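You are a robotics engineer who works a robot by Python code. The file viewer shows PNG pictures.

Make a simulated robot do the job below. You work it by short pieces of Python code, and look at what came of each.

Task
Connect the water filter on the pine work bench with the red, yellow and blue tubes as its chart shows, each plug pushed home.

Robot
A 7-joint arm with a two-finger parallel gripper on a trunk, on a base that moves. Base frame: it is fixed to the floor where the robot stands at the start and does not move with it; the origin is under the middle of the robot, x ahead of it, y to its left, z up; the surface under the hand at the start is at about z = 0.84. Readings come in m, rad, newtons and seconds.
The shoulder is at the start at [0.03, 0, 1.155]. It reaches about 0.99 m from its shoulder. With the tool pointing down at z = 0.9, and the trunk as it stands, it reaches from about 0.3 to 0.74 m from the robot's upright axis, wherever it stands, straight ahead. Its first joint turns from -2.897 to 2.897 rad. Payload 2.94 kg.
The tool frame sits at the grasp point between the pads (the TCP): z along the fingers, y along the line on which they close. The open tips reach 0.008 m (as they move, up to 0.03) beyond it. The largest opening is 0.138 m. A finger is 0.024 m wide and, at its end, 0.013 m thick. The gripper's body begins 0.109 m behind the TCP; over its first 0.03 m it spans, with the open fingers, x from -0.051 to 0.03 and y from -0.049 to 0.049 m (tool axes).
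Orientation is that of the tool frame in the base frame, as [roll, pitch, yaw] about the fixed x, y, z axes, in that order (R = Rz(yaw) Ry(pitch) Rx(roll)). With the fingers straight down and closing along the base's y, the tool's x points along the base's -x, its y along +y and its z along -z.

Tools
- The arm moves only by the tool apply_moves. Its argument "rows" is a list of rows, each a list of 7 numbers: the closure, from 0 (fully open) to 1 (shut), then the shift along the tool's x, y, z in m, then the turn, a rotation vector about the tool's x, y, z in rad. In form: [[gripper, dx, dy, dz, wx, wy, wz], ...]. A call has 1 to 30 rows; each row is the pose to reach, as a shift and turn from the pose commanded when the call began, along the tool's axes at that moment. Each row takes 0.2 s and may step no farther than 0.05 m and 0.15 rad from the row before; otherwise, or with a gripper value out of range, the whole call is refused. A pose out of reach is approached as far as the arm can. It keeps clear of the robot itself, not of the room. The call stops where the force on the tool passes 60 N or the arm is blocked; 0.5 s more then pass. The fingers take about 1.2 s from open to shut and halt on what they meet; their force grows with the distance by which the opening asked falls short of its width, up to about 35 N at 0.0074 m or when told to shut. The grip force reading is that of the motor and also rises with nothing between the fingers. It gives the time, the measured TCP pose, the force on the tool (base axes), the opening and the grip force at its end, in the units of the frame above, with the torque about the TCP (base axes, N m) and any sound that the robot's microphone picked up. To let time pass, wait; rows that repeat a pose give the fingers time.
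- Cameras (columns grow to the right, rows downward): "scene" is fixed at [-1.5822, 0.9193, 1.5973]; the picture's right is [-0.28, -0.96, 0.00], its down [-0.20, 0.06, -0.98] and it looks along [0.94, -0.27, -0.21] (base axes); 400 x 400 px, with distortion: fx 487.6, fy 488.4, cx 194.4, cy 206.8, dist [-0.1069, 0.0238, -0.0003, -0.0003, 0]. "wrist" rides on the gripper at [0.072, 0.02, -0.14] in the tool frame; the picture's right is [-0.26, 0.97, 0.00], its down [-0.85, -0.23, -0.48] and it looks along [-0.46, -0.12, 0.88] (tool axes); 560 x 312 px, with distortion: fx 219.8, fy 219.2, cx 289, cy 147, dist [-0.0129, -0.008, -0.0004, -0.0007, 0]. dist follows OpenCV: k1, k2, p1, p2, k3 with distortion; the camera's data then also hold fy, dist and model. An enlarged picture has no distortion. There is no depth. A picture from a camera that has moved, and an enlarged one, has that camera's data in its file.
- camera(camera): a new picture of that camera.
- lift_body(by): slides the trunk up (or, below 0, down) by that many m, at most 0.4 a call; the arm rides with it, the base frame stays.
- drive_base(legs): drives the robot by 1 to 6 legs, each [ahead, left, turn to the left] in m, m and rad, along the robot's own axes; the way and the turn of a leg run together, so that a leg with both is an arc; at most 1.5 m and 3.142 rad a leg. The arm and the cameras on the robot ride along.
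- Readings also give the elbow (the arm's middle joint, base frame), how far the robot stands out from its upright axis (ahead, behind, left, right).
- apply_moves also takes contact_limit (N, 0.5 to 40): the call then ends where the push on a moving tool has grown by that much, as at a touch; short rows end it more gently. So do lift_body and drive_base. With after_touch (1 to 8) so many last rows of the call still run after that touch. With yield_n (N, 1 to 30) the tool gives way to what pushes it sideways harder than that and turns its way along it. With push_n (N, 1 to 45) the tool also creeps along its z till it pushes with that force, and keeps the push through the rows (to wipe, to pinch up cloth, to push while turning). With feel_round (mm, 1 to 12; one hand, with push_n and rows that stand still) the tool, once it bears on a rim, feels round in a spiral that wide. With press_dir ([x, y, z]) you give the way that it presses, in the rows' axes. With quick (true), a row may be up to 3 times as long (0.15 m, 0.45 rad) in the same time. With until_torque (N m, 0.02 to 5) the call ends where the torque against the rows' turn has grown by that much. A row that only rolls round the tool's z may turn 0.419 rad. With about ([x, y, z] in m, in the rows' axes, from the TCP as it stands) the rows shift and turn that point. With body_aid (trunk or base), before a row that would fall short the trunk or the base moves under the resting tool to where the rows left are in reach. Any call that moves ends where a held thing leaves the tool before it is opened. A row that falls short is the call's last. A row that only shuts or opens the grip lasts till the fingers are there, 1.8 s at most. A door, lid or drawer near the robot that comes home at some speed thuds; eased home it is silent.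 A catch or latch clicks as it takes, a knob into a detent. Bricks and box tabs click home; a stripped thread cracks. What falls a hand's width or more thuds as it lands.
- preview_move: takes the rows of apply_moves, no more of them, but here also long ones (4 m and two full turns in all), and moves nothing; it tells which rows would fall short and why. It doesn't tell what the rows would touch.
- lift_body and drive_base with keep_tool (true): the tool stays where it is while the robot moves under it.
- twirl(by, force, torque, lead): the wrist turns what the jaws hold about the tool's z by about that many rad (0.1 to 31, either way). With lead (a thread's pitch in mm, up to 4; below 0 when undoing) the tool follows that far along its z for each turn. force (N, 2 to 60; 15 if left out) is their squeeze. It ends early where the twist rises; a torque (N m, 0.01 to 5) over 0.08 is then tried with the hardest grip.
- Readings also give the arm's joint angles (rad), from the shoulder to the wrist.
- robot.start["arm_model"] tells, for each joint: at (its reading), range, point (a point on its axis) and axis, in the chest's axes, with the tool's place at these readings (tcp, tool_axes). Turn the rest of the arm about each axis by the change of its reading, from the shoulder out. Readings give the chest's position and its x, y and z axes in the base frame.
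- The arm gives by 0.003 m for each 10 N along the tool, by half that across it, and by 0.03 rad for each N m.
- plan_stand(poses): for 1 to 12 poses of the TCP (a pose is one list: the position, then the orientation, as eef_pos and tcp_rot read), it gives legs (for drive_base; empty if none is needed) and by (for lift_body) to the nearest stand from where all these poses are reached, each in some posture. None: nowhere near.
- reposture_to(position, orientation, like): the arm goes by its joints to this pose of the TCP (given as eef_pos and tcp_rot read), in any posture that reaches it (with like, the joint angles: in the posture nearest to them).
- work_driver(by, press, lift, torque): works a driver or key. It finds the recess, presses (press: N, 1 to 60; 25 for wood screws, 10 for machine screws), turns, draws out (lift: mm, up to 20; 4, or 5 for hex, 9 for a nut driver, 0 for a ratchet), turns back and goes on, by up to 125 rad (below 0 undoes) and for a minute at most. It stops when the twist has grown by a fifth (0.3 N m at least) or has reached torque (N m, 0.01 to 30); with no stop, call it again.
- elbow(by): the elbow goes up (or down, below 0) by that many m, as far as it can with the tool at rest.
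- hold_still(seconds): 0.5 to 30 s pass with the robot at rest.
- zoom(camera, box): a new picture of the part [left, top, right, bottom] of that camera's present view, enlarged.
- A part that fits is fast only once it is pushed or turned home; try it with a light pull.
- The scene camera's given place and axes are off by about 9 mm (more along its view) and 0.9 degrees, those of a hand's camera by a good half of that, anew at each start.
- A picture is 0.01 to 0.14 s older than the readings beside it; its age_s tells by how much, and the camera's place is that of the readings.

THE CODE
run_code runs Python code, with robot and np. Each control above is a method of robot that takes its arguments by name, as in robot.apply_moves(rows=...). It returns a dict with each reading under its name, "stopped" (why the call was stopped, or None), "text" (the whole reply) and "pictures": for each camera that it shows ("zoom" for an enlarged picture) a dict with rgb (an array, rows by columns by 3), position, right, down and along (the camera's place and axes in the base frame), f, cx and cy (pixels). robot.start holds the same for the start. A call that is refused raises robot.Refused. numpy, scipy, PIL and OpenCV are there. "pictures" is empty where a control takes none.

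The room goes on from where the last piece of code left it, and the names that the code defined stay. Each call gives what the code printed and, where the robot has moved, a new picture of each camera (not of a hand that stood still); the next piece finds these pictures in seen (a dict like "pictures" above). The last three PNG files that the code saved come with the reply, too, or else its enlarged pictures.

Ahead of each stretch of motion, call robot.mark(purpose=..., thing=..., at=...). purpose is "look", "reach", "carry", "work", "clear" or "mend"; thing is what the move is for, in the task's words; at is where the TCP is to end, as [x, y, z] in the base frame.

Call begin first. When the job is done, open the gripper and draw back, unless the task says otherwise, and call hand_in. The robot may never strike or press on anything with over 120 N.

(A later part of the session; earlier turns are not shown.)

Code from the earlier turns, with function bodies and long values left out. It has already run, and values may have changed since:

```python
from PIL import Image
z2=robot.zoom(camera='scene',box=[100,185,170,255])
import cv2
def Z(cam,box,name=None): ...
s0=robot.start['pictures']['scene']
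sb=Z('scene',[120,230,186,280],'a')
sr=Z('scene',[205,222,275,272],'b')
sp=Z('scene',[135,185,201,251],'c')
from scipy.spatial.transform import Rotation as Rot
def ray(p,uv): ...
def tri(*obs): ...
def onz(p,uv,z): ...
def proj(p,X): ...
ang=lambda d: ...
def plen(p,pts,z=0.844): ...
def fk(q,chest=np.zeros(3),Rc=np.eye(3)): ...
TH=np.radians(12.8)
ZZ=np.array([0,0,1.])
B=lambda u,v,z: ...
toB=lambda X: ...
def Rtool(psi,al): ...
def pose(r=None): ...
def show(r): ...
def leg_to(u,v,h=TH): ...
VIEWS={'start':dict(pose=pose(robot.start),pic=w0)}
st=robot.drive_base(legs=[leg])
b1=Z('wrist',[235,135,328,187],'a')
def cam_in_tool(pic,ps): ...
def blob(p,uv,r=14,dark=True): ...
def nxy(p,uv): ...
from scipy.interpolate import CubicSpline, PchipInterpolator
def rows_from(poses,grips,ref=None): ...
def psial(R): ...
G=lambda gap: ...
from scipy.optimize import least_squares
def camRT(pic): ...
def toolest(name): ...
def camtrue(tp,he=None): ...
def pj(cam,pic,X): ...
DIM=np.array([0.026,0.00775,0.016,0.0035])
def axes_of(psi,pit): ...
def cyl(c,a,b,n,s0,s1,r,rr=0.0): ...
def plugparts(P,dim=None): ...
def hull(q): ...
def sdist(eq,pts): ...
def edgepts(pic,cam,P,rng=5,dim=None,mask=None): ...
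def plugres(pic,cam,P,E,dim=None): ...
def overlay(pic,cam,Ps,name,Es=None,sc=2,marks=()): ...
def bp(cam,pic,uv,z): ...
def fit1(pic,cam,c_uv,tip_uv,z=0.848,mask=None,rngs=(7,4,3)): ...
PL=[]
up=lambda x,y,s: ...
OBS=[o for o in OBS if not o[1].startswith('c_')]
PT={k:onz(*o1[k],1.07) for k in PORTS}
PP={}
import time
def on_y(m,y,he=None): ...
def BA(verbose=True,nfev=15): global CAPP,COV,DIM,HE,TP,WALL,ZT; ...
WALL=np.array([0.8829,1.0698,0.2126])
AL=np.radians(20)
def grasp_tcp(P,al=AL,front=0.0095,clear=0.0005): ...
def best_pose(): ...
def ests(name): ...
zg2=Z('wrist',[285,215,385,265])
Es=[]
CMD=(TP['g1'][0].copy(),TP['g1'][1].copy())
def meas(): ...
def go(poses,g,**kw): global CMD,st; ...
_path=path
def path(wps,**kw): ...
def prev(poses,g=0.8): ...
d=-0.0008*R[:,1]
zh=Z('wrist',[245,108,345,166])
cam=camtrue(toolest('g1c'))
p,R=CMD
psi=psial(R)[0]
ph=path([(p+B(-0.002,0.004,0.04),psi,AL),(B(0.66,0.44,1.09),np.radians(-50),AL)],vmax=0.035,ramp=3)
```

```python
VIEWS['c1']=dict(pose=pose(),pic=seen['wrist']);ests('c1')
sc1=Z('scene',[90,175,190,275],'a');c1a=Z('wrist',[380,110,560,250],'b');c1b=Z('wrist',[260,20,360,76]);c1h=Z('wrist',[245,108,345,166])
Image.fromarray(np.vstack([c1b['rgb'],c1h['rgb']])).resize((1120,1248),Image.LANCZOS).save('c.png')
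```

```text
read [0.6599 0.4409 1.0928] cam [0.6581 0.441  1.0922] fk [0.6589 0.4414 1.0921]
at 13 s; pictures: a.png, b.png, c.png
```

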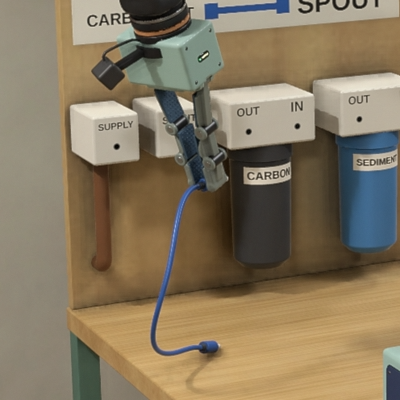

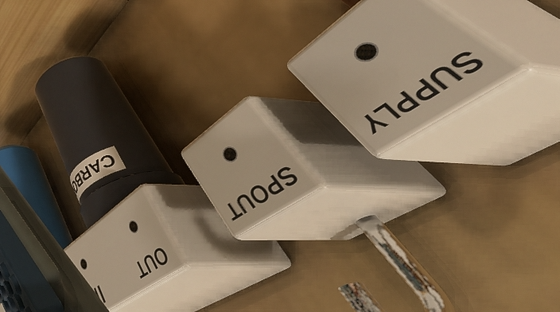

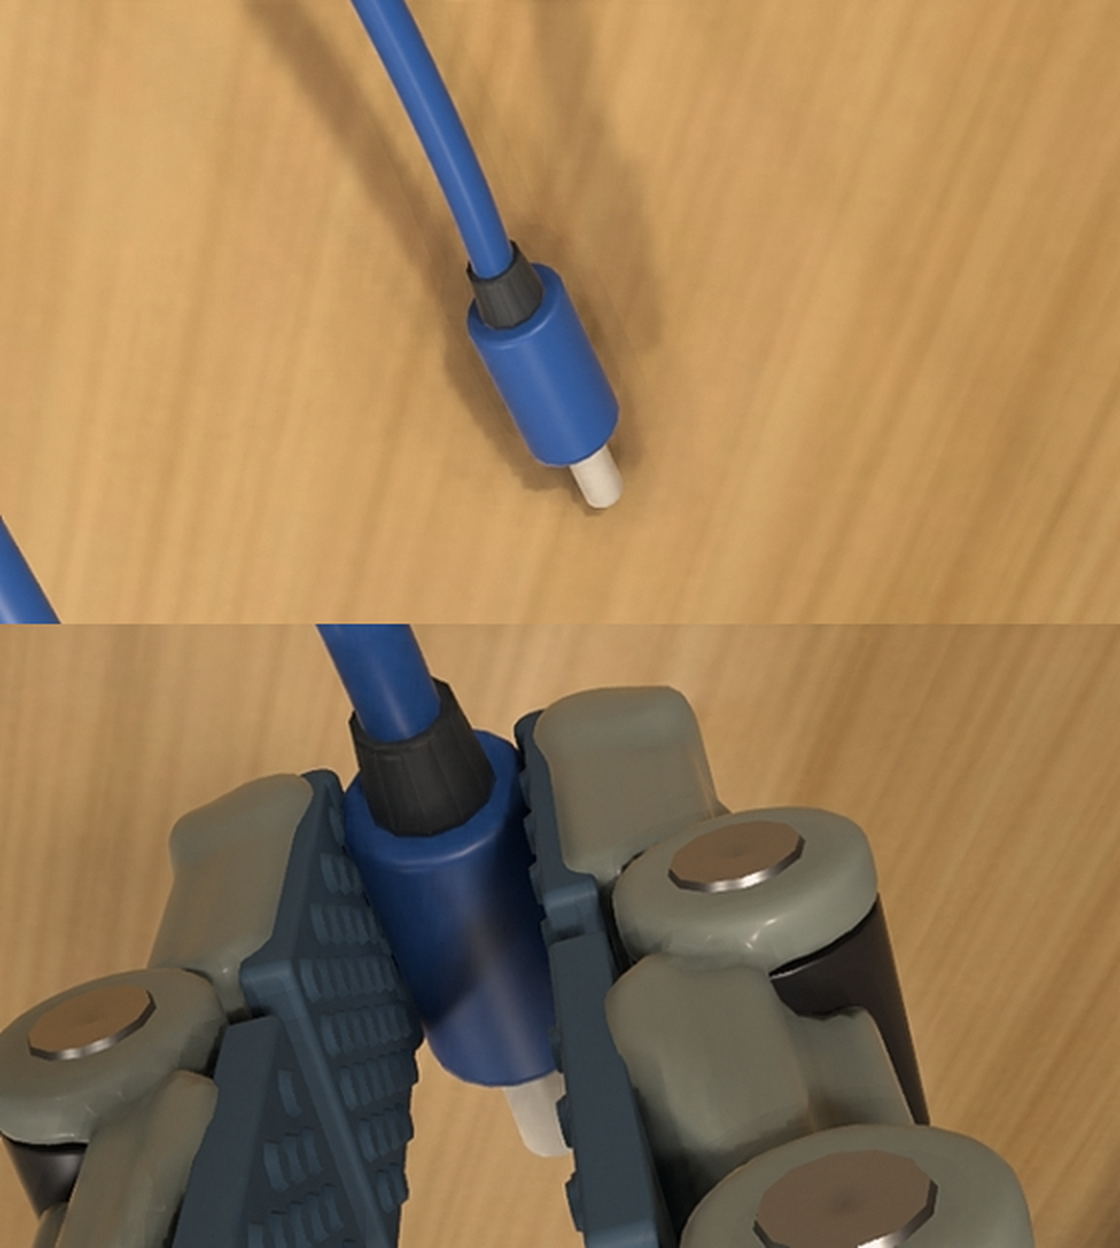

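```python
for k,uv in [('supply',(366,51)),('spout',(230,154)),('carbout',(133,227)),('carbin',(83,264))]:
    b=blob(c1a,uv,16 if k=='supply' else 11);OBS.append(('c1',k,nxy(c1a,b)));print(k,b,pj(camtrue(toolest('c1')),c1a,PT[k]))
R_=BA()
# scene camera from known points
S2=z2['pictures']['zoom']
SO=[(sp,blob(sp,(342,112),9),PT['sedin']),(sp,blob(sp,(272,120),9),PT['sedout']),(sp,blob(sp,(177,131),9),PT['carbin']),(sp,blob(sp,(103,139),9),PT['carbout']),
    (S2,blob(S2,(199,142),9),PT['spout']),(S2,blob(S2,(108,152),9),PT['supply'])]
tipof=lambda P: P[:3]+(DIM[0]/2+DIM[2])*axes_of(P[3],P[4])[0]
SO+=[(sr,(63,256),tipof(PP['rn'])),(sr,(35,245),tipof(PP['rf'])),(sr,(287,151),tipof(PP['yn'])),(sr,(297,140),tipof(PP['yf'])),(sb,(307,192),tipof(PP['bf'])),(sb,(313,208),tipof(PP['bn']))]
c0,M0=camRT(s0)
sc_=lambda x:(c0+x[:3],M0@Rot.from_rotvec(x[3:]).as_matrix())
f_=lambda x:np.r_[np.concatenate([(pj(sc_(x),p,X)[0]-uv)/1.5 for p,uv,X in SO]),x[:3]/0.008,x[3:]/0.012]
s=least_squares(f_,np.zeros(6),x_scale=1e-3);SC=sc_(s.x);print(s.x,s.fun)
cam=camtrue(TP['c1'])
P2,E=fit1(c1b,cam,(272,182),(301,246),z=0.852,rngs=(7,5,3));print('free plug',toB(P2[:3]),np.degrees(P2[3:]))
sc2=Z('scene',[95,195,165,275]);c1c=Z('wrist',[170,0,390,124])
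overlay(sc2,SC,[P2],'a',sc=3);overlay(c1c,cam,[P2],'b')
```

```text
supply (365.727071374592, 51.57978590838197) [[362.9507  51.4674]]
spout (229.51662678310595, 153.85723609144065) [[227.3507 153.7999]]
carbout (133.01450447323163, 226.25377502879593) [[131.5374 226.3573]]
carbin (83.2387026952347, 263.6449106001819) [[ 81.9892 263.811 ]]
HE [ 0.0004  0.001  -0.0001  0.0049  0.0058  0.0134] sd [0.0004 0.0002 0.0011 0.0012 0.0012 0.0014]
dim [0.0258 0.0075 0.0155 0.0031] zt 0.8392020345482591 [0.0011] cap [ 0.0132  0.0139  0.015   0.0392 -0.0304 -0.0084  0.0074  0.0005] wall [0.8836 1.0692 0.2118] 12.132833391687068 [0.0011 0.0011 0.0029]
{'prior': 0.81, 'views': 0.4, 'pts': 0.3, 'caps': 0.65, 'pads': 0.7, 'wall': 0.22, 'lie': 0.35, 'plugs': 0.28}
sedin [0.8843 0.0604 1.0691] [0.001  0.0009 0.0011]
sedout [0.8851 0.1284 1.0691] [0.0009 0.0008 0.0011]
carbin [0.8862 0.2174 1.0691] [0.0008 0.0008 0.0011]
carbout [0.887  0.2854 1.0692] [0.0009 0.0008 0.0011]
spout [0.8881 0.3785 1.0693] [0.0009 0.0007 0.0011]
supply [0.8889 0.4618 1.0694] [0.001  0.0008 0.0011]
c_fr [ 0.4155 -0.4394  0.8387] [0.0017 0.0024 0.0018]
bn [0.7528 0.2749 0.8468] [-96.5536   0.3854] [0.0004 0.0007 0.0011]
bf [0.7919 0.2611 0.8466] [-96.8457   0.4476] [0.0004 0.0007 0.0011]
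rn [0.6328 0.0336 0.8467] [111.9204   0.1613] [0.0006 0.0008 0.001 ]
rf [0.6718 0.0396 0.8467] [112.0901   0.207 ] [0.0005 0.0008 0.001 ]
yn [ 0.8256 -0.2807  0.8467] [-125.947     0.8338] [0.0011 0.0012 0.0011]
yf [ 0.8529 -0.3113  0.8468] [-126.0187    0.7418] [0.0012 0.0013 0.0011]
[ 0.0045 -0.0041 -0.0042 -0.0049 -0.0095  0.0044] [ 0.2194 -0.0436  0.2488 -0.0577  0.1877 -0.0371  0.1887 -0.0666  0.078  -0.0475 -0.1741 -0.1243 -0.0269  0.0609 -0.4942  0.0365 -0.24   -0.2289
 -0.7305 -0.0984  0.4636  0.6441  0.1694 -0.0368  0.5672 -0.5145 -0.5299 -0.4059 -0.7903  0.3649]
free plug [0.7271 0.4135 0.8469] [-36.6679 -15.0809]
at 13 s; pictures: a.png, b.png
```

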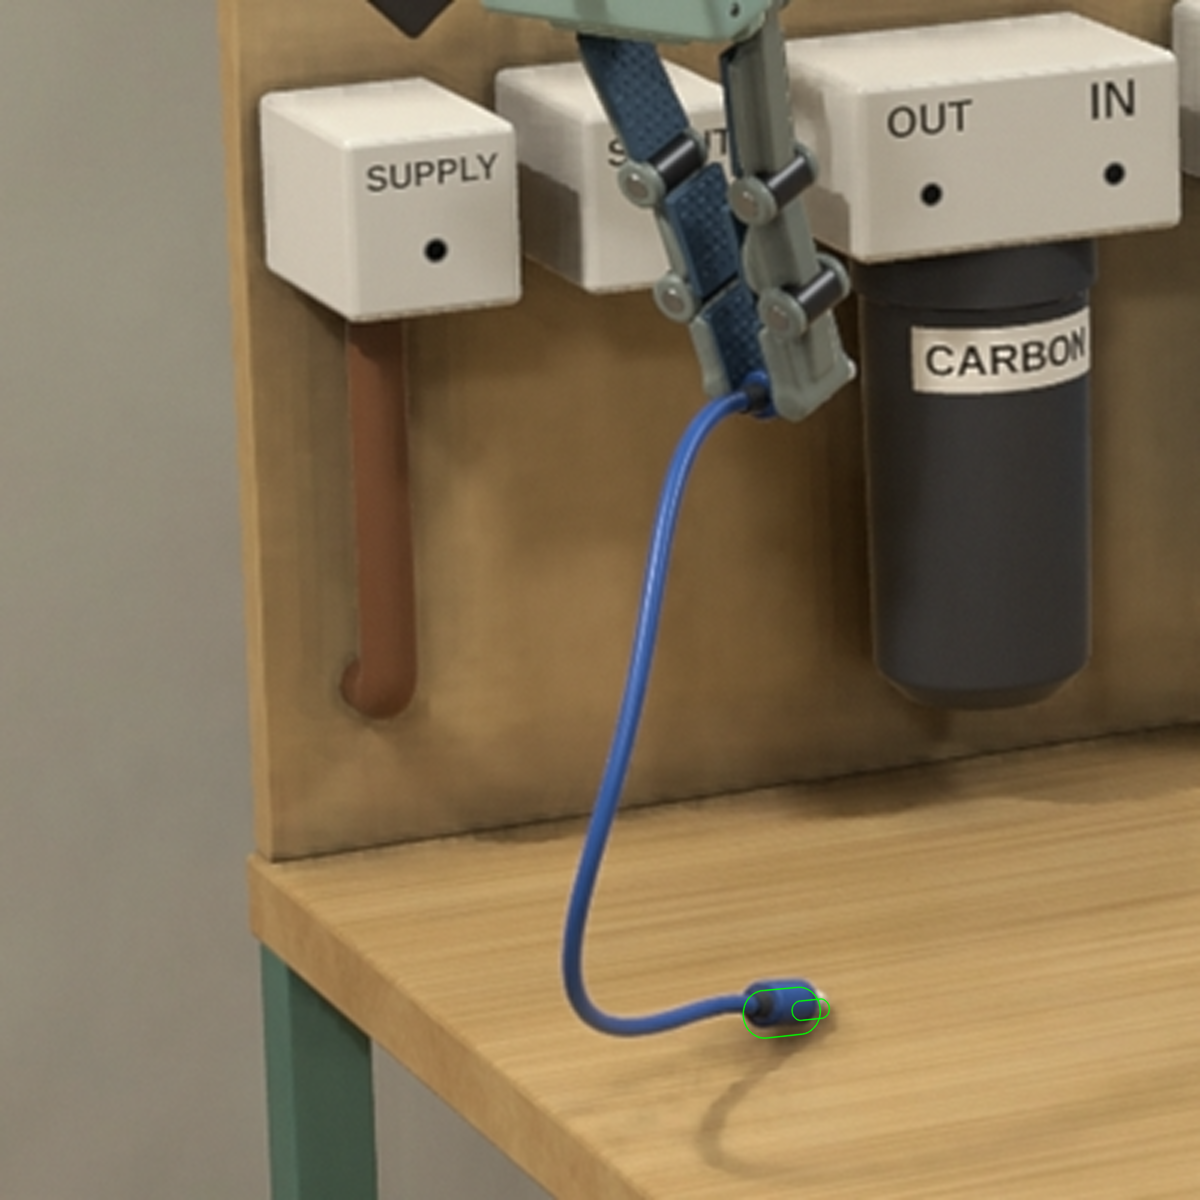

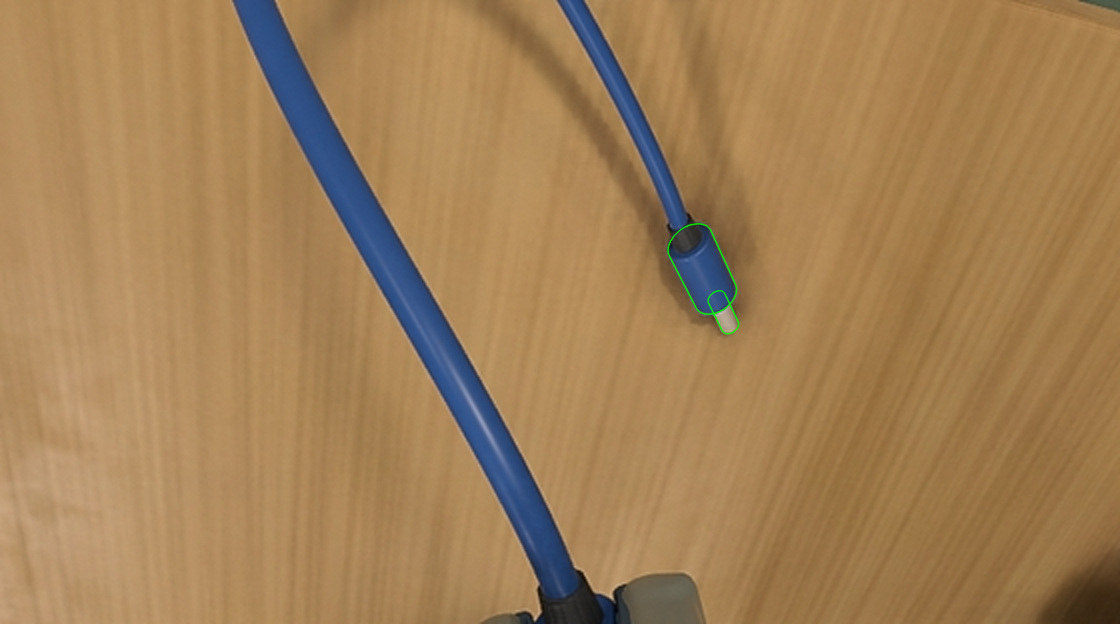

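```python
def resample(X,n):
    s=np.r_[0,np.cumsum(np.linalg.norm(np.diff(X,axis=0),axis=1))];f=CubicSpline(s,X);t=np.linspace(0,s[-1],500);Y=f(t)
    s=np.r_[0,np.cumsum(np.linalg.norm(np.diff(Y,axis=0),axis=1))];return np.array([np.interp(np.linspace(0,s[-1],n+1),s,Y[:,k]) for k in range(X.shape[1])]).T,s[-1]
def skew(v):
    K=np.zeros(v.shape[:-1]+(3,3));K[...,0,1]=-v[...,2];K[...,0,2]=v[...,1];K[...,1,0]=v[...,2];K[...,1,2]=-v[...,0];K[...,2,0]=-v[...,1];K[...,2,1]=v[...,0];return K
class Rod:
    def __init__(s,X,psi_a,psi_b,n=20):
        # X: laid line from the held plug's boot to the free plug's boot; psi: the plugs' pin headings
        Y,L=resample(X,n);s.n=n;s.l=L/n;d=np.diff(Y,axis=0);h=np.unwrap(np.r_[psi_a+np.pi,np.arctan2(d[:,1],d[:,0]),psi_b])
        s.th0=np.c_[np.zeros((n+1,2)),np.diff(h)];s.ls=np.r_[np.full(n,s.l),0];s.lv=np.r_[s.l/2,np.full(n-1,s.l),s.l/2]
        s.rad=np.r_[np.full(n,0.003),0.0075,0.0075,0.0031];s.set()
    def set(s,Lg=0.1,mp=0.15,gam=1.0,tw=0.8,mu=0.6):
        s.EI=Lg**3;s.gam=gam;s.mu=mu;s.K=(s.EI/s.lv[:,None]*np.array([tw,1,1])).ravel();s.w=np.r_[np.full(s.n,s.l),mp/2,mp/2,0];return s
    def reset(s,c,psi): s.th=s.th0.copy();s.x=s.fk(s.th,c,psi)[0];s.N=s.w.copy();return s
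    def fk(s,th,c,psi):
        a=np.array([np.cos(psi),np.sin(psi),0]);R=Rot.from_euler('z',psi+np.pi).as_matrix();E=Rot.from_rotvec(th).as_matrix();Rs=[]
        for e in E: R=R@e;Rs.append(R)
        Rs=np.array(Rs);o=c-0.021*a+np.r_[np.zeros((1,3)),np.cumsum(Rs[:-1,:,0]*s.l,0)]
        return np.r_[o[1:],o[-1]+np.outer([0.008,0.034,0.049],Rs[-1][:,0])],o,Rs
    def step(s,c,psi,zt=0.8395,it=25,fric=True):
        xp=s.x.copy();kc=150.;eps=3e-4;m=len(xp);mask=(np.arange(m)[:,None]>=np.arange(s.n+1)[None,:])
        def en(th,N):
            x,o,Rs=s.fk(th,c,psi);pen=np.maximum(zt+s.rad-x[:,2],0);d=np.sqrt(((x-xp)[:,:2]**2).sum(1)+eps**2)
            return 0.5*(s.K*(th-s.gam*s.th0).ravel()**2).sum()+s.w@x[:,2]+0.5*kc*pen@pen+s.mu*fric*N@d,x,o,Rs,pen,d
        for k in range(it):
            e0,x,o,Rs,pen,d=en(s.th,s.N)
            if k>2: s.N=0.6*s.N+0.4*np.minimum(kc*pen,3*s.w.max());e0=en(s.th,s.N)[0]
            Jr=np.eye(3)-0.5*skew(s.th)+skew(s.th)@skew(s.th)/6
            J=(-skew(x[:,None]-o[None])@(Rs@Jr)[None]*mask[...,None,None]).transpose(0,2,1,3).reshape(m*3,-1)
            kf=s.mu*fric*s.N/d;gx=np.c_[kf[:,None]*(x-xp)[:,:2],s.w-kc*pen];hx=np.c_[kf,kf,kc*(zt+s.rad-x[:,2]>-2e-4)].ravel()
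            g=s.K*(s.th-s.gam*s.th0).ravel()+J.T@gx.ravel();H=np.diag(s.K)+J.T@((hx+0.25)[:,None]*J)
            dth=-np.linalg.solve(H,g).reshape(-1,3);t=1.0
            while t>0.01 and en(s.th+t*dth,s.N)[0]>e0: t/=2
            s.th=s.th+t*dth
            if k>4 and np.abs(J@dth.ravel()).max()<3e-5: break
        s.x=s.fk(s.th,c,psi)[0];s.c,s.psi=c,psi;return s
    def follow(s,tr,sub=2):
        for (c0,p0),(c1,p1) in zip(tr[:-1],tr[1:]):
            for k in range(1,sub+1): s.step(c0+(c1-c0)*k/sub,p0+(p1-p0)*k/sub)
        return s
    def plug(s):
        a=s.x[-1]-s.x[-3];a/=np.linalg.norm(a);return np.r_[toB((s.x[-2]+s.x[-3])/2),np.degrees(np.arctan2(a[1],a[0])-TH),np.degrees(np.arcsin(a[2]))]
cam1=camtrue(TP['stand1'])
blue_px=[(182,131),(215,130),(250,122),(290,109),(330,100),(370,98),(410,105),(440,122),(458,148),(462,175),(452,203),(428,222),(390,232),(345,231),(300,223),(255,210),(215,200),(182,196)]
XB=np.array([bp(cam1,b1,q,0.844) for q in blue_px]);rod=Rod(XB,PP['bn'][3],PP['bf'][3]);print(rod.l*rod.n,rod.th0[:,2].round(2))
PIN_T=np.array([-0.002,0,0.028])
def traj(poses): 
    ps=np.unwrap([psial(R)[0] for p,R in poses]);return [(p+R@PIN_T,a) for (p,R),a in zip(poses,ps)]
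tr1=[(PP['bn'][:3],PP['bn'][3])]+traj(ph)
scp=np.array([(748,400),(715,413),(688,450),(668,510),(655,580),(638,690),(618,780),(595,850),(575,920),(572,970),(588,1012),(625,1027),(680,1013),(745,1002)])/3
wp1=np.array([(560,590),(510,480),(455,385),(390,270),(320,150),(255,5)])/2;wp2=np.array([(680,225),(655,160),(615,80),(572,5)])/2
def cdist(q,pts):
    Y=resample(q,200)[0];return np.linalg.norm(Y[None]-pts[:,None],axis=2).min(1)
def obsres(rod):
    X=np.r_[[rod.c-0.021*axes_of(rod.psi,0)[0]],rod.x[:rod.n]]
    return np.r_[cdist(pj(SC,sc2,X),scp)*2.3/sc2['f'],cdist(pj(cam,c1c,X[:8]),wp1)*0.15/c1c['f'],cdist(pj(cam,c1c,X[-9:]),wp2)*0.36/c1c['f'],2*((rod.x[-2]+rod.x[-3])/2-P2[:3])[:2]]
t0=time.time()
for gam in (0,0.5,1.0):
  for Lg in (0.06,0.08,0.11):
    rod.set(Lg=Lg,gam=gam).reset(*tr1[0]).follow(tr1);print(gam,Lg,rod.plug(),np.sqrt(np.mean(obsres(rod)**2)).round(4),round(time.time()-t0))
```

```text
0.3618775080675314 [ 0.09  0.22  0.1  -0.05 -0.14 -0.18 -0.23 -0.33 -0.4  -0.38 -0.4  -0.52 -0.46 -0.32 -0.19 -0.11 -0.1  -0.03  0.06  0.14  0.09]
0 0.06 [  0.7976   0.2737   0.8463 -53.2176   1.1057] 0.0803 1
0 0.08 [  0.7843   0.294    0.8463 -53.9102   0.0868] 0.0654 1
0 0.11 [  0.8068   0.3593   0.8463 -45.0235  -2.3681] 0.0427 2
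0.5 0.06 [  0.7892   0.2809   0.8464 -55.5402   0.3608] 0.0747 3
0.5 0.08 [  0.7703   0.3124   0.8464 -55.6467  -1.3242] 0.0534 3
0.5 0.11 [  0.7533   0.368    0.848  -53.3054  -9.2386] 0.0226 3
1.0 0.06 [  0.7724   0.2882   0.8464 -57.1159  -0.6266] 0.0677 4
1.0 0.08 [  0.7462   0.3313   0.8475 -55.9052  -6.9698] 0.0414 4
1.0 0.11 [  0.7158   0.403    0.8527 -51.9162 -22.6588] 0.0084 5
at 13 s; pictures: none, as the robot has not moved
```

```python
rng=np.random.default_rng(0);fits=[]
t0=time.time()
while time.time()-t0<40:
    pr=dict(Lg=rng.uniform(0.085,0.16),mp=rng.uniform(0.05,0.5),gam=rng.uniform(0.6,1.0),tw=rng.uniform(0.3,1.2),mu=rng.uniform(0.25,1.0))
    rod.set(**pr).reset(*tr1[0]).follow(tr1);e=np.sqrt(np.mean(obsres(rod)**2)+(0.0003*(rod.plug()[4]+13))**2);fits.append((e,pr,rod.plug()))
fits.sort(key=lambda f:f[0]);print(len(fits))
for e,pr,pl in fits[:8]: print(round(e,4),{k:round(v,3) for k,v in pr.items()},pl)
```

```text
71
0.005 {'Lg': 0.114, 'mp': 0.083, 'gam': 0.79, 'tw': 0.686, 'mu': 0.568} [  0.728    0.4184   0.8516 -47.5301 -19.8399]
0.0066 {'Lg': 0.114, 'mp': 0.196, 'gam': 0.998, 'tw': 1.003, 'mu': 0.614} [  0.72     0.4062   0.8527 -51.6373 -23.0606]
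0.0077 {'Lg': 0.116, 'mp': 0.294, 'gam': 0.645, 'tw': 0.666, 'mu': 0.25} [  0.7407   0.4034   0.8485 -48.3208 -12.9851]
0.0078 {'Lg': 0.11, 'mp': 0.129, 'gam': 0.87, 'tw': 0.627, 'mu': 0.497} [  0.7211   0.4004   0.8511 -51.2331 -18.9246]
0.0083 {'Lg': 0.108, 'mp': 0.171, 'gam': 0.945, 'tw': 1.093, 'mu': 0.633} [  0.7293   0.3961   0.8511 -52.0251 -19.0303]
0.0093 {'Lg': 0.115, 'mp': 0.139, 'gam': 0.636, 'tw': 0.822, 'mu': 0.474} [  0.7453   0.4061   0.8496 -48.2458 -14.7853]
0.0095 {'Lg': 0.128, 'mp': 0.195, 'gam': 0.838, 'tw': 0.604, 'mu': 0.544} [  0.7145   0.418    0.8532 -51.2751 -24.1503]
0.0097 {'Lg': 0.129, 'mp': 0.299, 'gam': 0.924, 'tw': 0.804, 'mu': 0.466} [  0.7139   0.4196   0.8535 -51.3124 -25.7624]
at 13 s; pictures: none, as the robot has not moved
```

```python
import copy
TW=WALL[2];UW=np.array([np.cos(TW),np.sin(TW),0]);VW=np.array([-np.sin(TW),np.cos(TW),0])
RP=Rtool(TW,AL)
def tcp_for(c,psi,al=AL): return c-Rtool(psi,al)@PIN_T
def portc(k,back): return PT[k]-UW*(0.013+back)   # plug's centre, back from home
rods=[copy.deepcopy(rod.set(**f[1]).reset(*tr1[0]).follow(tr1)) for f in fits[:3]]
pre=(tcp_for(portc('carbout',0.035),TW),TW,AL)
home=[(portc('carbout',0.035),TW),(portc('carbout',0.017),TW),(portc('carbout',0),TW)]
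D=np.radians
cands={'direct':[pre],
 'left':[(tcp_for(B(0.80,0.44,1.07),D(0)),D(0),AL),pre],
 'left-low':[(tcp_for(B(0.80,0.44,1.0),D(-20)),D(-20),AL),pre],
 'left-far':[(tcp_for(B(0.80,0.50,1.05),D(-10)),D(-10),AL),pre],
 'right-then-turn':[(tcp_for(B(0.76,0.30,1.05),D(-40)),D(-40),AL),pre],
 'high':[(tcp_for(B(0.66,0.44,1.25),D(-20)),D(-20),AL),(tcp_for(B(0.72,0.40,1.15),D(0)),D(0),AL),pre]}
for k,w in cands.items():
    tr=[tr1[-1]]+traj(path(w))+home
    for r_ in rods:
        r2=copy.deepcopy(r_).follow(tr);print(k,r2.plug(),'tube mid',toB(r2.x[5]),toB(r2.x[10]),toB(r2.x[15]))
```

```text
direct [  0.7872   0.3846   0.8534  69.4524 -24.3795] tube mid [0.7704 0.2456 1.0186] [0.7314 0.2399 0.9408] [0.7515 0.3046 0.8854]
direct [  0.7419   0.3659   0.854   96.9418 -27.0353] tube mid [0.7829 0.2309 1.0171] [0.7473 0.2098 0.9404] [0.743  0.2792 0.8873]
direct [  0.7871   0.3888   0.8494  68.206  -16.0423] tube mid [0.7702 0.2506 1.0157] [0.7346 0.245  0.9355] [0.7515 0.3067 0.8756]
left [  0.8138   0.3842   0.8534  57.4109 -24.2886] tube mid [0.7684 0.2507 1.0175] [0.7306 0.252  0.9391] [0.7627 0.3129 0.8849]
left [  0.7401   0.3694   0.8538  98.1842 -26.569 ] tube mid [0.7829 0.232  1.016 ] [0.7481 0.2123 0.9385] [0.743  0.2824 0.8864]
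left [  0.8136   0.3847   0.8494  55.578  -16.1914] tube mid [0.7682 0.2548 1.0156] [0.7332 0.2541 0.9352] [0.7616 0.3118 0.8757]
left-low [  0.847    0.3582   0.8537  35.5989 -25.0848] tube mid [0.7649 0.2551 1.0194] [0.7267 0.2621 0.9419] [0.7743 0.3099 0.8864]
left-low [  0.7384   0.3632   0.854   99.0352 -26.9455] tube mid [0.7838 0.2301 1.0172] [0.7489 0.2075 0.9405] [0.7425 0.2765 0.8872]
left-low [  0.8385   0.3629   0.8496  38.9437 -16.6888] tube mid [0.7654 0.2574 1.0178] [0.7292 0.259  0.9381] [0.7688 0.3071 0.8768]
left-far [  0.8298   0.3724   0.8536  47.1272 -24.8206] tube mid [0.7666 0.2523 1.0188] [0.728  0.2558 0.941 ] [0.7675 0.311  0.8859]
left-far [  0.7383   0.382    0.8535  99.5231 -25.5802] tube mid [0.782  0.2362 1.0131] [0.7485 0.2221 0.9337] [0.7434 0.2945 0.8842]
left-far [  0.8266   0.3786   0.8495  48.6972 -16.2698] tube mid [0.7672 0.2566 1.0159] [0.7326 0.2578 0.9354] [0.7666 0.3123 0.8758]
right-then-turn [  0.8235   0.3722   0.8537  49.4275 -25.085 ] tube mid [0.7667 0.2508 1.0197] [0.7268 0.2524 0.9424] [0.7638 0.3086 0.8865]
right-then-turn [  0.745    0.368    0.8541  95.1694 -27.116 ] tube mid [0.7822 0.2317 1.017 ] [0.7459 0.2117 0.9403] [0.7434 0.2813 0.8875]
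right-then-turn [  0.8204   0.3828   0.8494  52.3369 -16.1949] tube mid [0.7678 0.2559 1.0155] [0.7332 0.2565 0.9349] [0.7645 0.3129 0.8756]
high [  0.6989   0.4211   0.8528 111.9814 -22.3889] tube mid [0.7754 0.256  1.0071] [0.7422 0.2617 0.9256] [0.7244 0.3361 0.8806]
high [  0.6851   0.4097   0.8532 121.8595 -24.2509] tube mid [0.7802 0.2521 1.0044] [0.7489 0.2554 0.9221] [0.7229 0.3298 0.8812]
high [  0.6602   0.4188   0.85   124.4868 -17.2364] tube mid [0.7739 0.2646 1.0053] [0.7371 0.2738 0.9248] [0.7042 0.341  0.8763]
at 13 s; pictures: none, as the robot has not moved
```

```python
cands={'h14':[(tcp_for(B(0.70,0.41,1.13),D(-20)),D(-20),AL),pre],
 'h17':[(tcp_for(B(0.69,0.41,1.17),D(-15)),D(-15),AL),pre],
 'h20':[(tcp_for(B(0.68,0.42,1.20),D(-10)),D(-10),AL),pre],
 'turnfirst':[(tcp_for(B(0.70,0.40,1.12),D(5)),D(5),AL),pre]}
for k,w in cands.items():
    pp=path(w,vmax=0.03);tr=[tr1[-1]]+traj(pp)+home
    for r_ in rods:
        r2=copy.deepcopy(r_).follow(tr);print(k,len(pp),r2.plug(),'tube mid',toB(r2.x[5]),toB(r2.x[10]),toB(r2.x[15]))
# held plug in the tool frame (fit in a frame with x along the pin, z up)
RT0=Rtool(0,AL)
def fit_held(pic,P0,mask,name='a',rngs=(6,4,3),wz=0.001,wp=0.03):
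    cam=camtrue((np.zeros(3),RT0));P=P0.copy()
    for rg in rngs:
        E=edgepts(pic,cam,P,rg,mask=mask)
        P=least_squares(lambda x:np.r_[plugres(pic,cam,x,E)/2,x[1]/0.0003,x[3]/0.01,(x[2]-P0[2])/wz,(x[4]-P0[4])/wp],P,loss='soft_l1',f_scale=0.7,x_scale=[1e-3]*3+[.02]*2).x
    overlay(pic,cam,[P],name,[E]);a=axes_of(P[3],P[4])[0]
    print('held: centre',RT0.T@P[:3],'yaw,pitch',np.degrees(P[3:]),'tip',RT0.T@tipof(P),'res',np.median(np.abs(plugres(pic,cam,P,E))))
    return P,RT0.T@tipof(P),RT0.T@a
p,R=toolest('g1c');c=R.T@(PP['bn'][:3]-p);c[1]=0;print(c)
mask=lambda a,i: (i==1 and a[0]<279) or (i==0 and (a[1]>205 and a[0]<272 or a[1]<100))
H1,tipT,axT=fit_held(c1h,np.r_[RT0@c,0,0],mask)
```

```text
h14 15 [  0.734    0.4092   0.8525  97.5578 -22.2033] tube mid [0.7751 0.2491 1.011 ] [0.7421 0.2473 0.9297] [0.7384 0.3205 0.8806]
h14 15 [  0.7285   0.3893   0.8532 104.5691 -24.7679] tube mid [0.7822 0.2391 1.0106] [0.7505 0.2285 0.9298] [0.7413 0.3021 0.8825]
h14 15 [  0.7468   0.3946   0.8491  87.9774 -15.3564] tube mid [0.7739 0.2479 1.0133] [0.7403 0.2392 0.9323] [0.7396 0.305  0.8742]
h17 16 [  0.703    0.4231   0.8528 110.326  -22.4102] tube mid [0.7752 0.2564 1.0071] [0.7422 0.2626 0.9256] [0.7261 0.3374 0.8806]
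h17 16 [  0.7007   0.4195   0.8533 115.3102 -24.3604] tube mid [0.7793 0.2537 1.0043] [0.7481 0.2593 0.9221] [0.7294 0.3358 0.8814]
h17 16 [  0.7125   0.4188   0.8493 103.6498 -15.6136] tube mid [0.7745 0.257  1.0077] [0.7418 0.2597 0.9255] [0.7283 0.3301 0.8735]
h20 18 [  0.6892   0.4093   0.8526 116.2861 -22.0593] tube mid [0.7766 0.2525 1.0077] [0.7436 0.2539 0.9259] [0.7209 0.3262 0.8801]
h20 18 [  0.6762   0.403    0.8532 125.804  -24.1715] tube mid [0.7808 0.251  1.0044] [0.7495 0.253  0.922 ] [0.7193 0.3257 0.8811]
h20 18 [  0.6724   0.4279   0.85   119.6113 -17.2242] tube mid [0.7737 0.266  1.0051] [0.7378 0.2773 0.9245] [0.7099 0.3468 0.8762]
turnfirst 17 [  0.7296   0.409    0.8525  99.4645 -22.1399] tube mid [0.7754 0.249  1.0107] [0.7425 0.2472 0.9294] [0.7369 0.3205 0.8805]
turnfirst 17 [  0.7266   0.3882   0.8532 105.5016 -24.7161] tube mid [0.7825 0.2388 1.0106] [0.7511 0.2277 0.9297] [0.7409 0.3012 0.8824]
turnfirst 17 [  0.7418   0.3956   0.8491  90.3787 -15.2711] tube mid [0.7742 0.248  1.0128] [0.741  0.2395 0.9317] [0.7382 0.3058 0.8739]
[-0.0027  0.      0.0285]
held: centre [-0.0028  0.      0.0284] yaw,pitch [-0.0973  0.5381] tip [-0.0296  0.      0.0378] res 0.39738019659664925
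at 13 s; pictures: a.png
```

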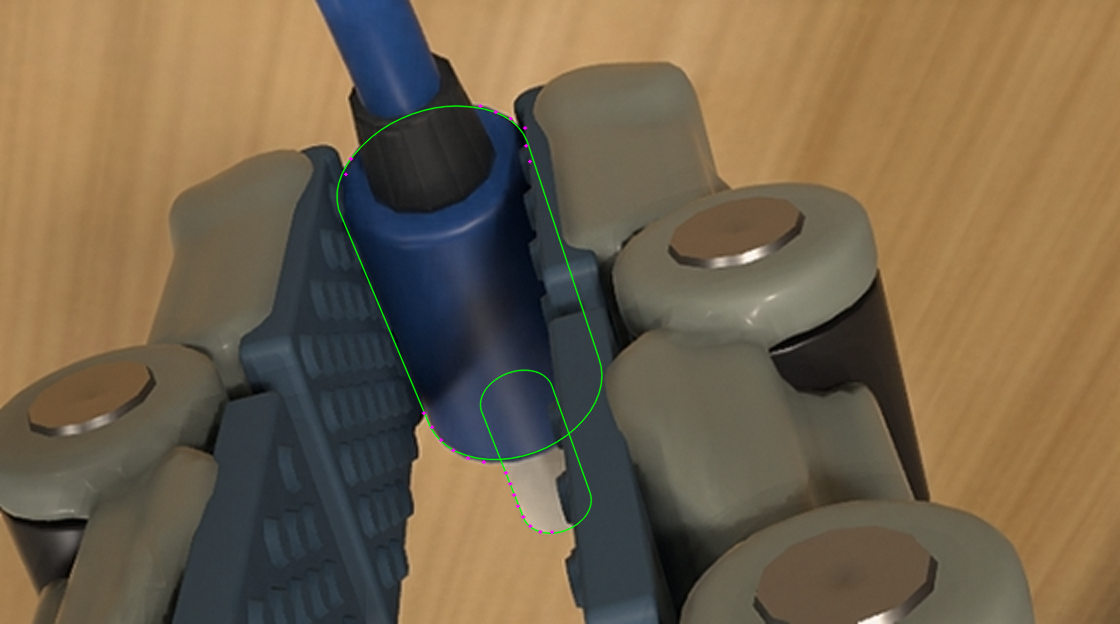

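```python
def port_pose(k,depth,tipT,axT,off=np.zeros(3)):
    al=np.arctan2(axT[2],-axT[0]);R=Rtool(TW,al)
    return PT[k]+off+UW*depth-R@tipT,R,al
p,R,al=port_pose('carbout',-0.02,tipT,axT);print(toB(p),np.degrees(al))
pp=path([(tcp_for(B(0.69,0.41,1.165),D(-15)),D(-15),AL),(p-0.04*UW+0.008*VW+[0,0,0.008],TW,al),(p,TW,al)],vmax=0.03);print(len(pp));prev(pp+[port_pose('carbout',0.025,tipT,axT)[:2]],1)
r=go(pp+[pp[-1]],1.0)
```

```text
[0.8264 0.2861 1.095 ] 19.46192263800538
16
every row is in reach
t 16.6 stopped None | pos [0.7423 0.4622 1.0958] uvz [0.8263 0.2863 1.0958] rot [3.139, 0.341, -2.933] 
  F [-0.4, 0.3, 0.5] T [-0.03, -0.04, 0.0] gap 0.0149 grip 34.9 
  q [-0.03, 0.696, -0.04, 1.134, 0.031, 0.974, -0.003] base [0.0349, 0.3, 0.216] trunk [-0.375, 0.079]
  meas-aim uvz [-0.0003  0.0002  0.0008] rot [ 0.0027 -0.0008 -0.0023]
at 17 s; pictures: scene, wrist
```

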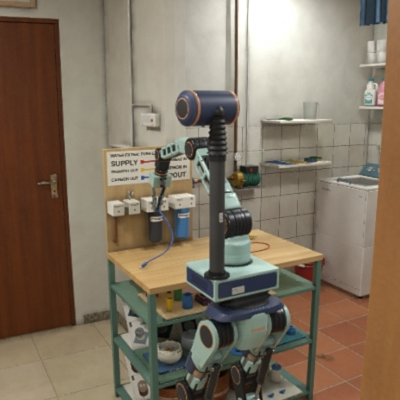

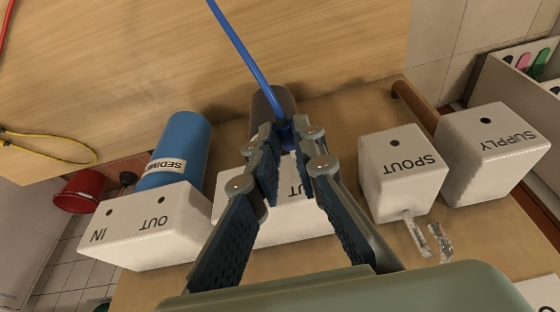

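```python
VIEWS['p1']=dict(pose=pose(),pic=seen['wrist']);ests('p1');cam=camtrue(toolest('p1'))
def port_obs(view,keys,add=True):
    cam=camtrue(toolest(view));ims=[]
    for k in keys:
        q=pj(cam,VIEWS[view]['pic'],PT[k])[0]
        if not(10<q[0]<550 and 10<q[1]<302): continue
        x0=int(np.clip(q[0]-47,0,466));y0=int(np.clip(q[1]-26,0,260));z=Z('wrist',[x0,y0,x0+94,y0+52]);q=pj(cam,z,PT[k])[0]
        try:
            b=blob(z,q,42);print(k,'pred',q,'seen',np.array(b))
            if add and np.linalg.norm(q-b)<12: OBS.append((view,k,nxy(z,b)))
        except Exception as e: print(k,e);b=q
        im=z['rgb'].copy();cv2.drawMarker(im,tuple(map(int,np.round(q))),(255,0,0),cv2.MARKER_CROSS,9);cv2.circle(im,tuple(map(int,np.round(b))),2,(0,255,0),-1);ims.append(im)
    while len(ims)%2: ims.append(ims[0]*0)
    Image.fromarray(np.vstack([np.hstack(ims[i:i+2]) for i in range(0,len(ims),2)])).save('b.png')
port_obs('p1',['sedin','sedout','spout','supply'])
ph1=Z('wrist',[245,112,345,172])
ring=lambda k,r=0.0035:[PT[k]+r*(np.cos(a)*VW+np.sin(a)*ZZ) for a in np.linspace(0,6.28,12)]
def heldP(view_tp,H):
    p,R=view_tp;a=R@RT0.T@axes_of(H[3],H[4])[0];return np.r_[p+R@RT0.T@H[:3],np.arctan2(a[1],a[0]),np.arcsin(a[2])]
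overlay(ph1,cam,[heldP(toolest('p1'),H1)],'a',marks=ring('carbout'))
sc3=Z('scene',[115,180,205,280],'c')
```

```text
read [0.8263 0.2863 1.0958] cam [0.8277 0.2862 1.0958] fk [0.8261 0.2864 1.0958]
sedin pred [307.774  145.6929] seen [317.3178 142.5682]
sedout pred [287.7019 156.1538] seen [296.449  153.3409]
spout pred [277.4301 159.8494] seen [288.3293 156.0502]
supply pred [254.3585 166.4211] seen [267.6949 161.636 ]
at 17 s; pictures: b.png, a.png, c.png
```

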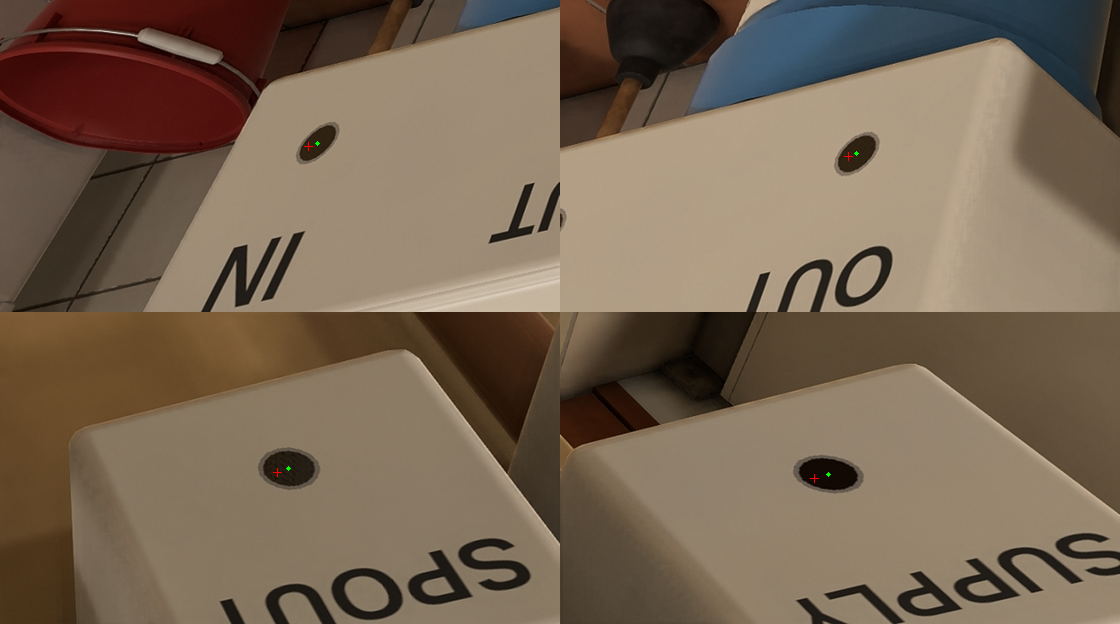

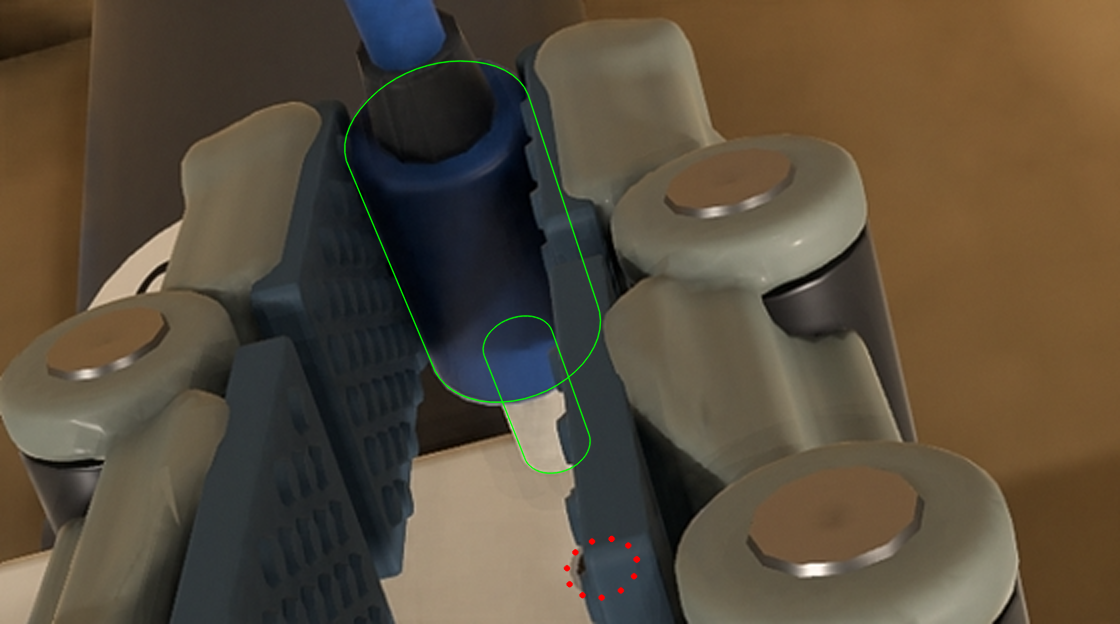

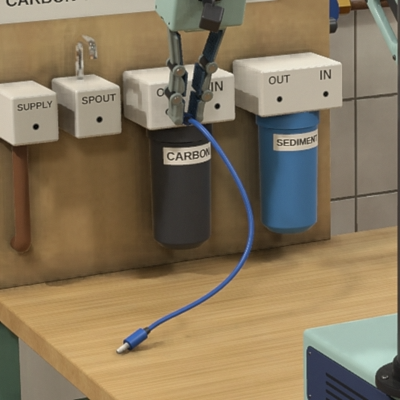

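```python
q=pj(cam,VIEWS['p1']['pic'],PT['supply'])[0];x0=int(np.clip(q[0]-47,0,466));y0=int(np.clip(q[1]-26,0,260));z=Z('wrist',[x0,y0,x0+94,y0+52]);OBS.append(('p1','supply',nxy(z,blob(z,(267,161),42))))
R_=BA();TW=WALL[2];UW=np.array([np.cos(TW),np.sin(TW),0]);VW=np.array([-np.sin(TW),np.cos(TW),0])
H1,tipT,axT=fit_held(ph1,H1,lambda a,i:(i==1 and a[0]<279) or (i==0 and (a[1]>178 and a[0]<272 or a[1]<75)),name=None)
p,R=TP['p1'];e=PT['carbout']-(p+R@tipT);print('tip to port: along, left, up',e@UW,e@VW,e[2],'axis err',(R@axT)@VW,(R@axT)[2])
overlay(ph1,camtrue(TP['p1']),[heldP(TP['p1'],H1)],'a',marks=ring('carbout',0.0042))
```

```text
HE [ 0.0006  0.0008 -0.0004  0.0048  0.0064  0.0121] sd [0.0004 0.0002 0.0009 0.0011 0.0011 0.0012]
dim [0.0258 0.0075 0.0155 0.0031] zt 0.8394842374725727 [0.001] cap [ 0.0133  0.0139  0.015   0.0392 -0.0308 -0.0089  0.0073  0.0005] wall [0.8841 1.0696 0.2149] 12.311919276541207 [0.0009 0.001  0.0025]
{'prior': 0.8, 'views': 0.46, 'pts': 0.29, 'caps': 0.64, 'pads': 0.68, 'wall': 0.38, 'lie': 0.35, 'plugs': 0.28}
sedin [0.8847 0.0613 1.0694] [0.0008 0.0007 0.001 ]
sedout [0.8852 0.1292 1.0695] [0.0007 0.0007 0.001 ]
carbin [0.886  0.2183 1.0696] [0.0007 0.0006 0.001 ]
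carbout [0.8866 0.2863 1.0696] [0.0007 0.0007 0.001 ]
spout [0.8875 0.3793 1.0698] [0.0007 0.0006 0.001 ]
supply [0.888  0.4626 1.07  ] [0.0007 0.0006 0.001 ]
c_fr [ 0.4165 -0.4394  0.8391] [0.0016 0.0024 0.0017]
bn [0.7528 0.2753 0.8471] [-96.4774   0.4032] [0.0004 0.0006 0.001 ]
bf [0.7919 0.2616 0.8469] [-96.7674   0.4785] [0.0004 0.0006 0.001 ]
rn [0.633  0.0339 0.847 ] [111.9954   0.1664] [0.0005 0.0007 0.001 ]
rf [0.672 0.04  0.847] [112.163    0.2171] [0.0005 0.0007 0.0009]
yn [ 0.8264 -0.2801  0.8469] [-125.8241    0.829 ] [0.001  0.0011 0.001 ]
yf [ 0.8537 -0.3107  0.8471] [-125.9976    0.7451] [0.0011 0.0012 0.001 ]
held: centre [-0.0029 -0.      0.0282] yaw,pitch [-0.3246  0.5489] tip [-0.0297 -0.0002  0.0376] res 0.390793264513718
tip to port: along, left, up 0.01900606278082025 0.0016730430689483118 -0.0007166388833605986 axis err -0.008723126004836521 -0.00012473054525254692
at 17 s; pictures: a.png
```

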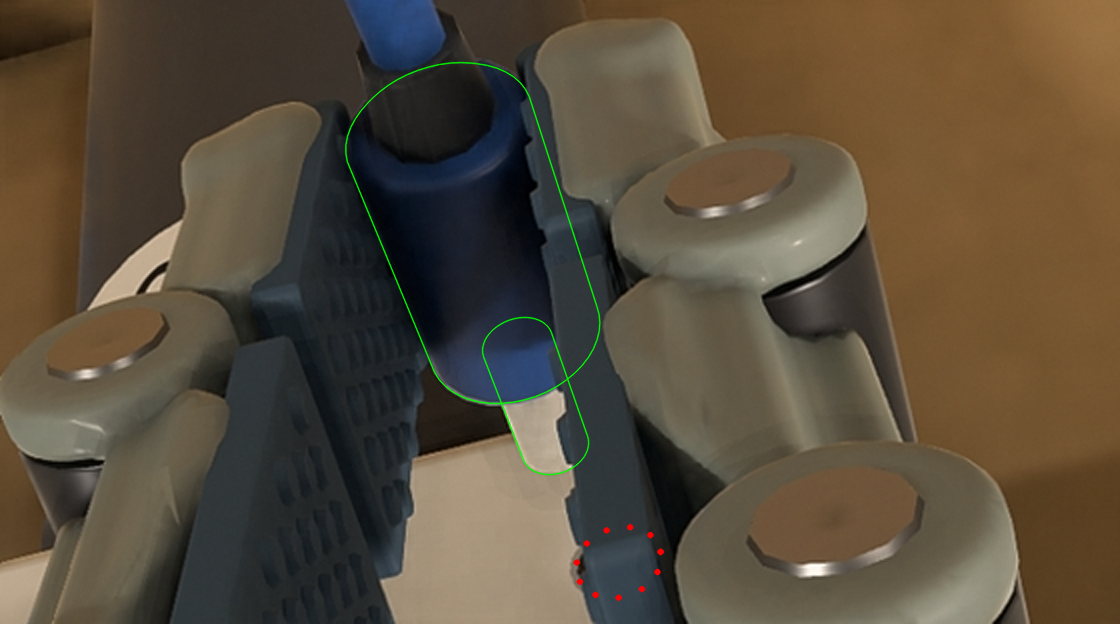

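```python
CMD=TP['p1']
def line(p0,R0,p1,R1,n):
    w=Rot.from_matrix(R1@R0.T).as_rotvec();return [(p0+(p1-p0)*k/n,Rot.from_rotvec(w*k/n).as_matrix()@R0) for k in range(1,n+1)]
robot.mark(purpose='work',thing='first plug of the blue tube, into CARBON OUT',at=list(map(float,port_pose('carbout',0.0155,tipT,axT)[0])))
p1_,R1_,_=port_pose('carbout',-0.003,tipT,axT)
pp=line(*CMD,p1_,R1_,3)
r=go(pp+[pp[-1]],1.0)
```

```text
t 17.8 stopped None | pos [0.7588 0.4663 1.0952] uvz [0.8433 0.2866 1.0952] rot [3.14, 0.336, -2.932] 
  F [0.3, 0.7, 0.9] T [0.01, 0.03, -0.02] gap 0.0149 grip 34.8 
  q [-0.028, 0.754, -0.04, 1.033, 0.031, 1.018, 0.0] base [0.0349, 0.3001, 0.216] trunk [-0.375, 0.079]
  meas-aim uvz [-0.0003 -0.0005 -0.0001] rot [ 0.0007  0.0037 -0.0048]
at 18 s; pictures: scene, wrist
```

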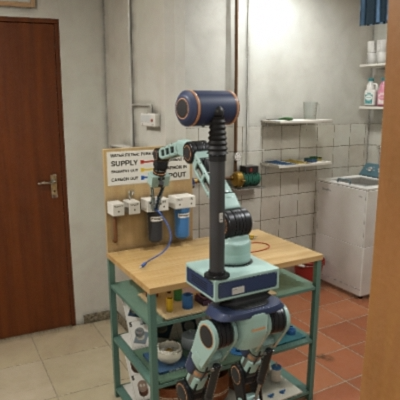

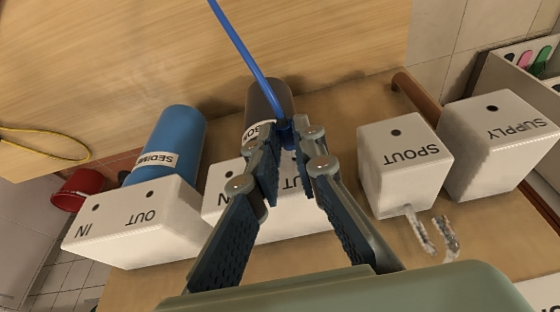

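```python
def port_obs(view,keys,thr=20,name='b'):
    cam=camtrue(toolest(view));ims=[];out=[]
    for k in keys:
        q=pj(cam,VIEWS[view]['pic'],PT[k])[0]
        if not(10<q[0]<550 and 10<q[1]<302): continue
        x0=int(np.clip(q[0]-47,0,466));y0=int(np.clip(q[1]-26,0,260));z=Z('wrist',[x0,y0,x0+94,y0+52]);q=pj(cam,z,PT[k])[0]
        try:
            b=blob(z,q,44);b=blob(z,b,44);ok=np.linalg.norm(q-b)<thr;print(k,'seen-pred',np.array(b)-q,ok)
            if ok: out.append((view,k,nxy(z,b)))
        except Exception as e: print(k,e);b=q
        im=z['rgb'].copy();cv2.drawMarker(im,tuple(map(int,np.round(q))),(255,0,0),cv2.MARKER_CROSS,9)
        if np.all(np.isfinite(b)): cv2.circle(im,tuple(map(int,np.round(b))),2,(0,255,0),-1)
        ims.append(im)
    while len(ims)%2: ims.append(ims[0]*0)
    if name: Image.fromarray(np.vstack([np.hstack(ims[i:i+2]) for i in range(0,len(ims),2)])).save(name+'.png')
    return out
def locate(view,obs):
    p0,R0=toolest(view)
    def f(x):
        c=camtrue((p0+x[:3],Rot.from_rotvec(x[3:]).as_matrix()@R0));r=[x/np.array([8e-4]*3+[1e-3]*3)]
        for _,k,m in obs: q=(PT[k]-c[0])@c[1];r.append((q[:2]/q[2]-m)/0.0008)
        return np.concatenate(r)
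    s=least_squares(f,np.zeros(6),x_scale=1e-3);print('pose fix',s.x,'res',s.fun[6:].round(1));return p0+s.x[:3],Rot.from_rotvec(s.x[3:]).as_matrix()@R0
def snap(name): VIEWS[name]=dict(pose=pose(),pic=seen['wrist']);ests(name)
def tiperr(tp,k):
    p,R=tp;e=PT[k]-(p+R@tipT);print('tip to',k,'mm along, left, up',np.round(1000*np.array([e@UW,e@VW,e[2]]),2),'axis err',round((R@axT)@VW,4),round((R@axT)[2],4))
snap('p2');ob=port_obs('p2',['sedin','sedout','spout','supply']);tp=locate('p2',ob);tiperr(tp,'carbout');OBS+=ob
ph2=Z('wrist',[250,120,344,172]);overlay(ph2,camtrue(tp),[heldP(tp,H1)],'a',marks=ring('carbout',0.0044));Image.fromarray(ph2['rgb'][100:260,200:400]).resize((1000,800),Image.LANCZOS).save('c.png')
```

```text
read [0.8433 0.2866 1.0952] cam [0.8429 0.286  1.0937] fk [0.8424 0.2861 1.0952]
sedin seen-pred [ 0.5762 -0.8832] True
sedout seen-pred [-0.0383 -0.6983] True
spout seen-pred [-0.5818 -1.3821] True
supply seen-pred [-0.2377 -1.7072] True
pose fix [ 0.0001  0.      0.0002  0.     -0.     -0.0004] res [-0.2  0.1  0.2 -0.2  0.2 -0.  -0.1  0.2]
tip to carbout mm along, left, up [2.93 0.6  0.61] axis err -0.0094 0.0
at 18 s; pictures: b.png, a.png, c.png
```

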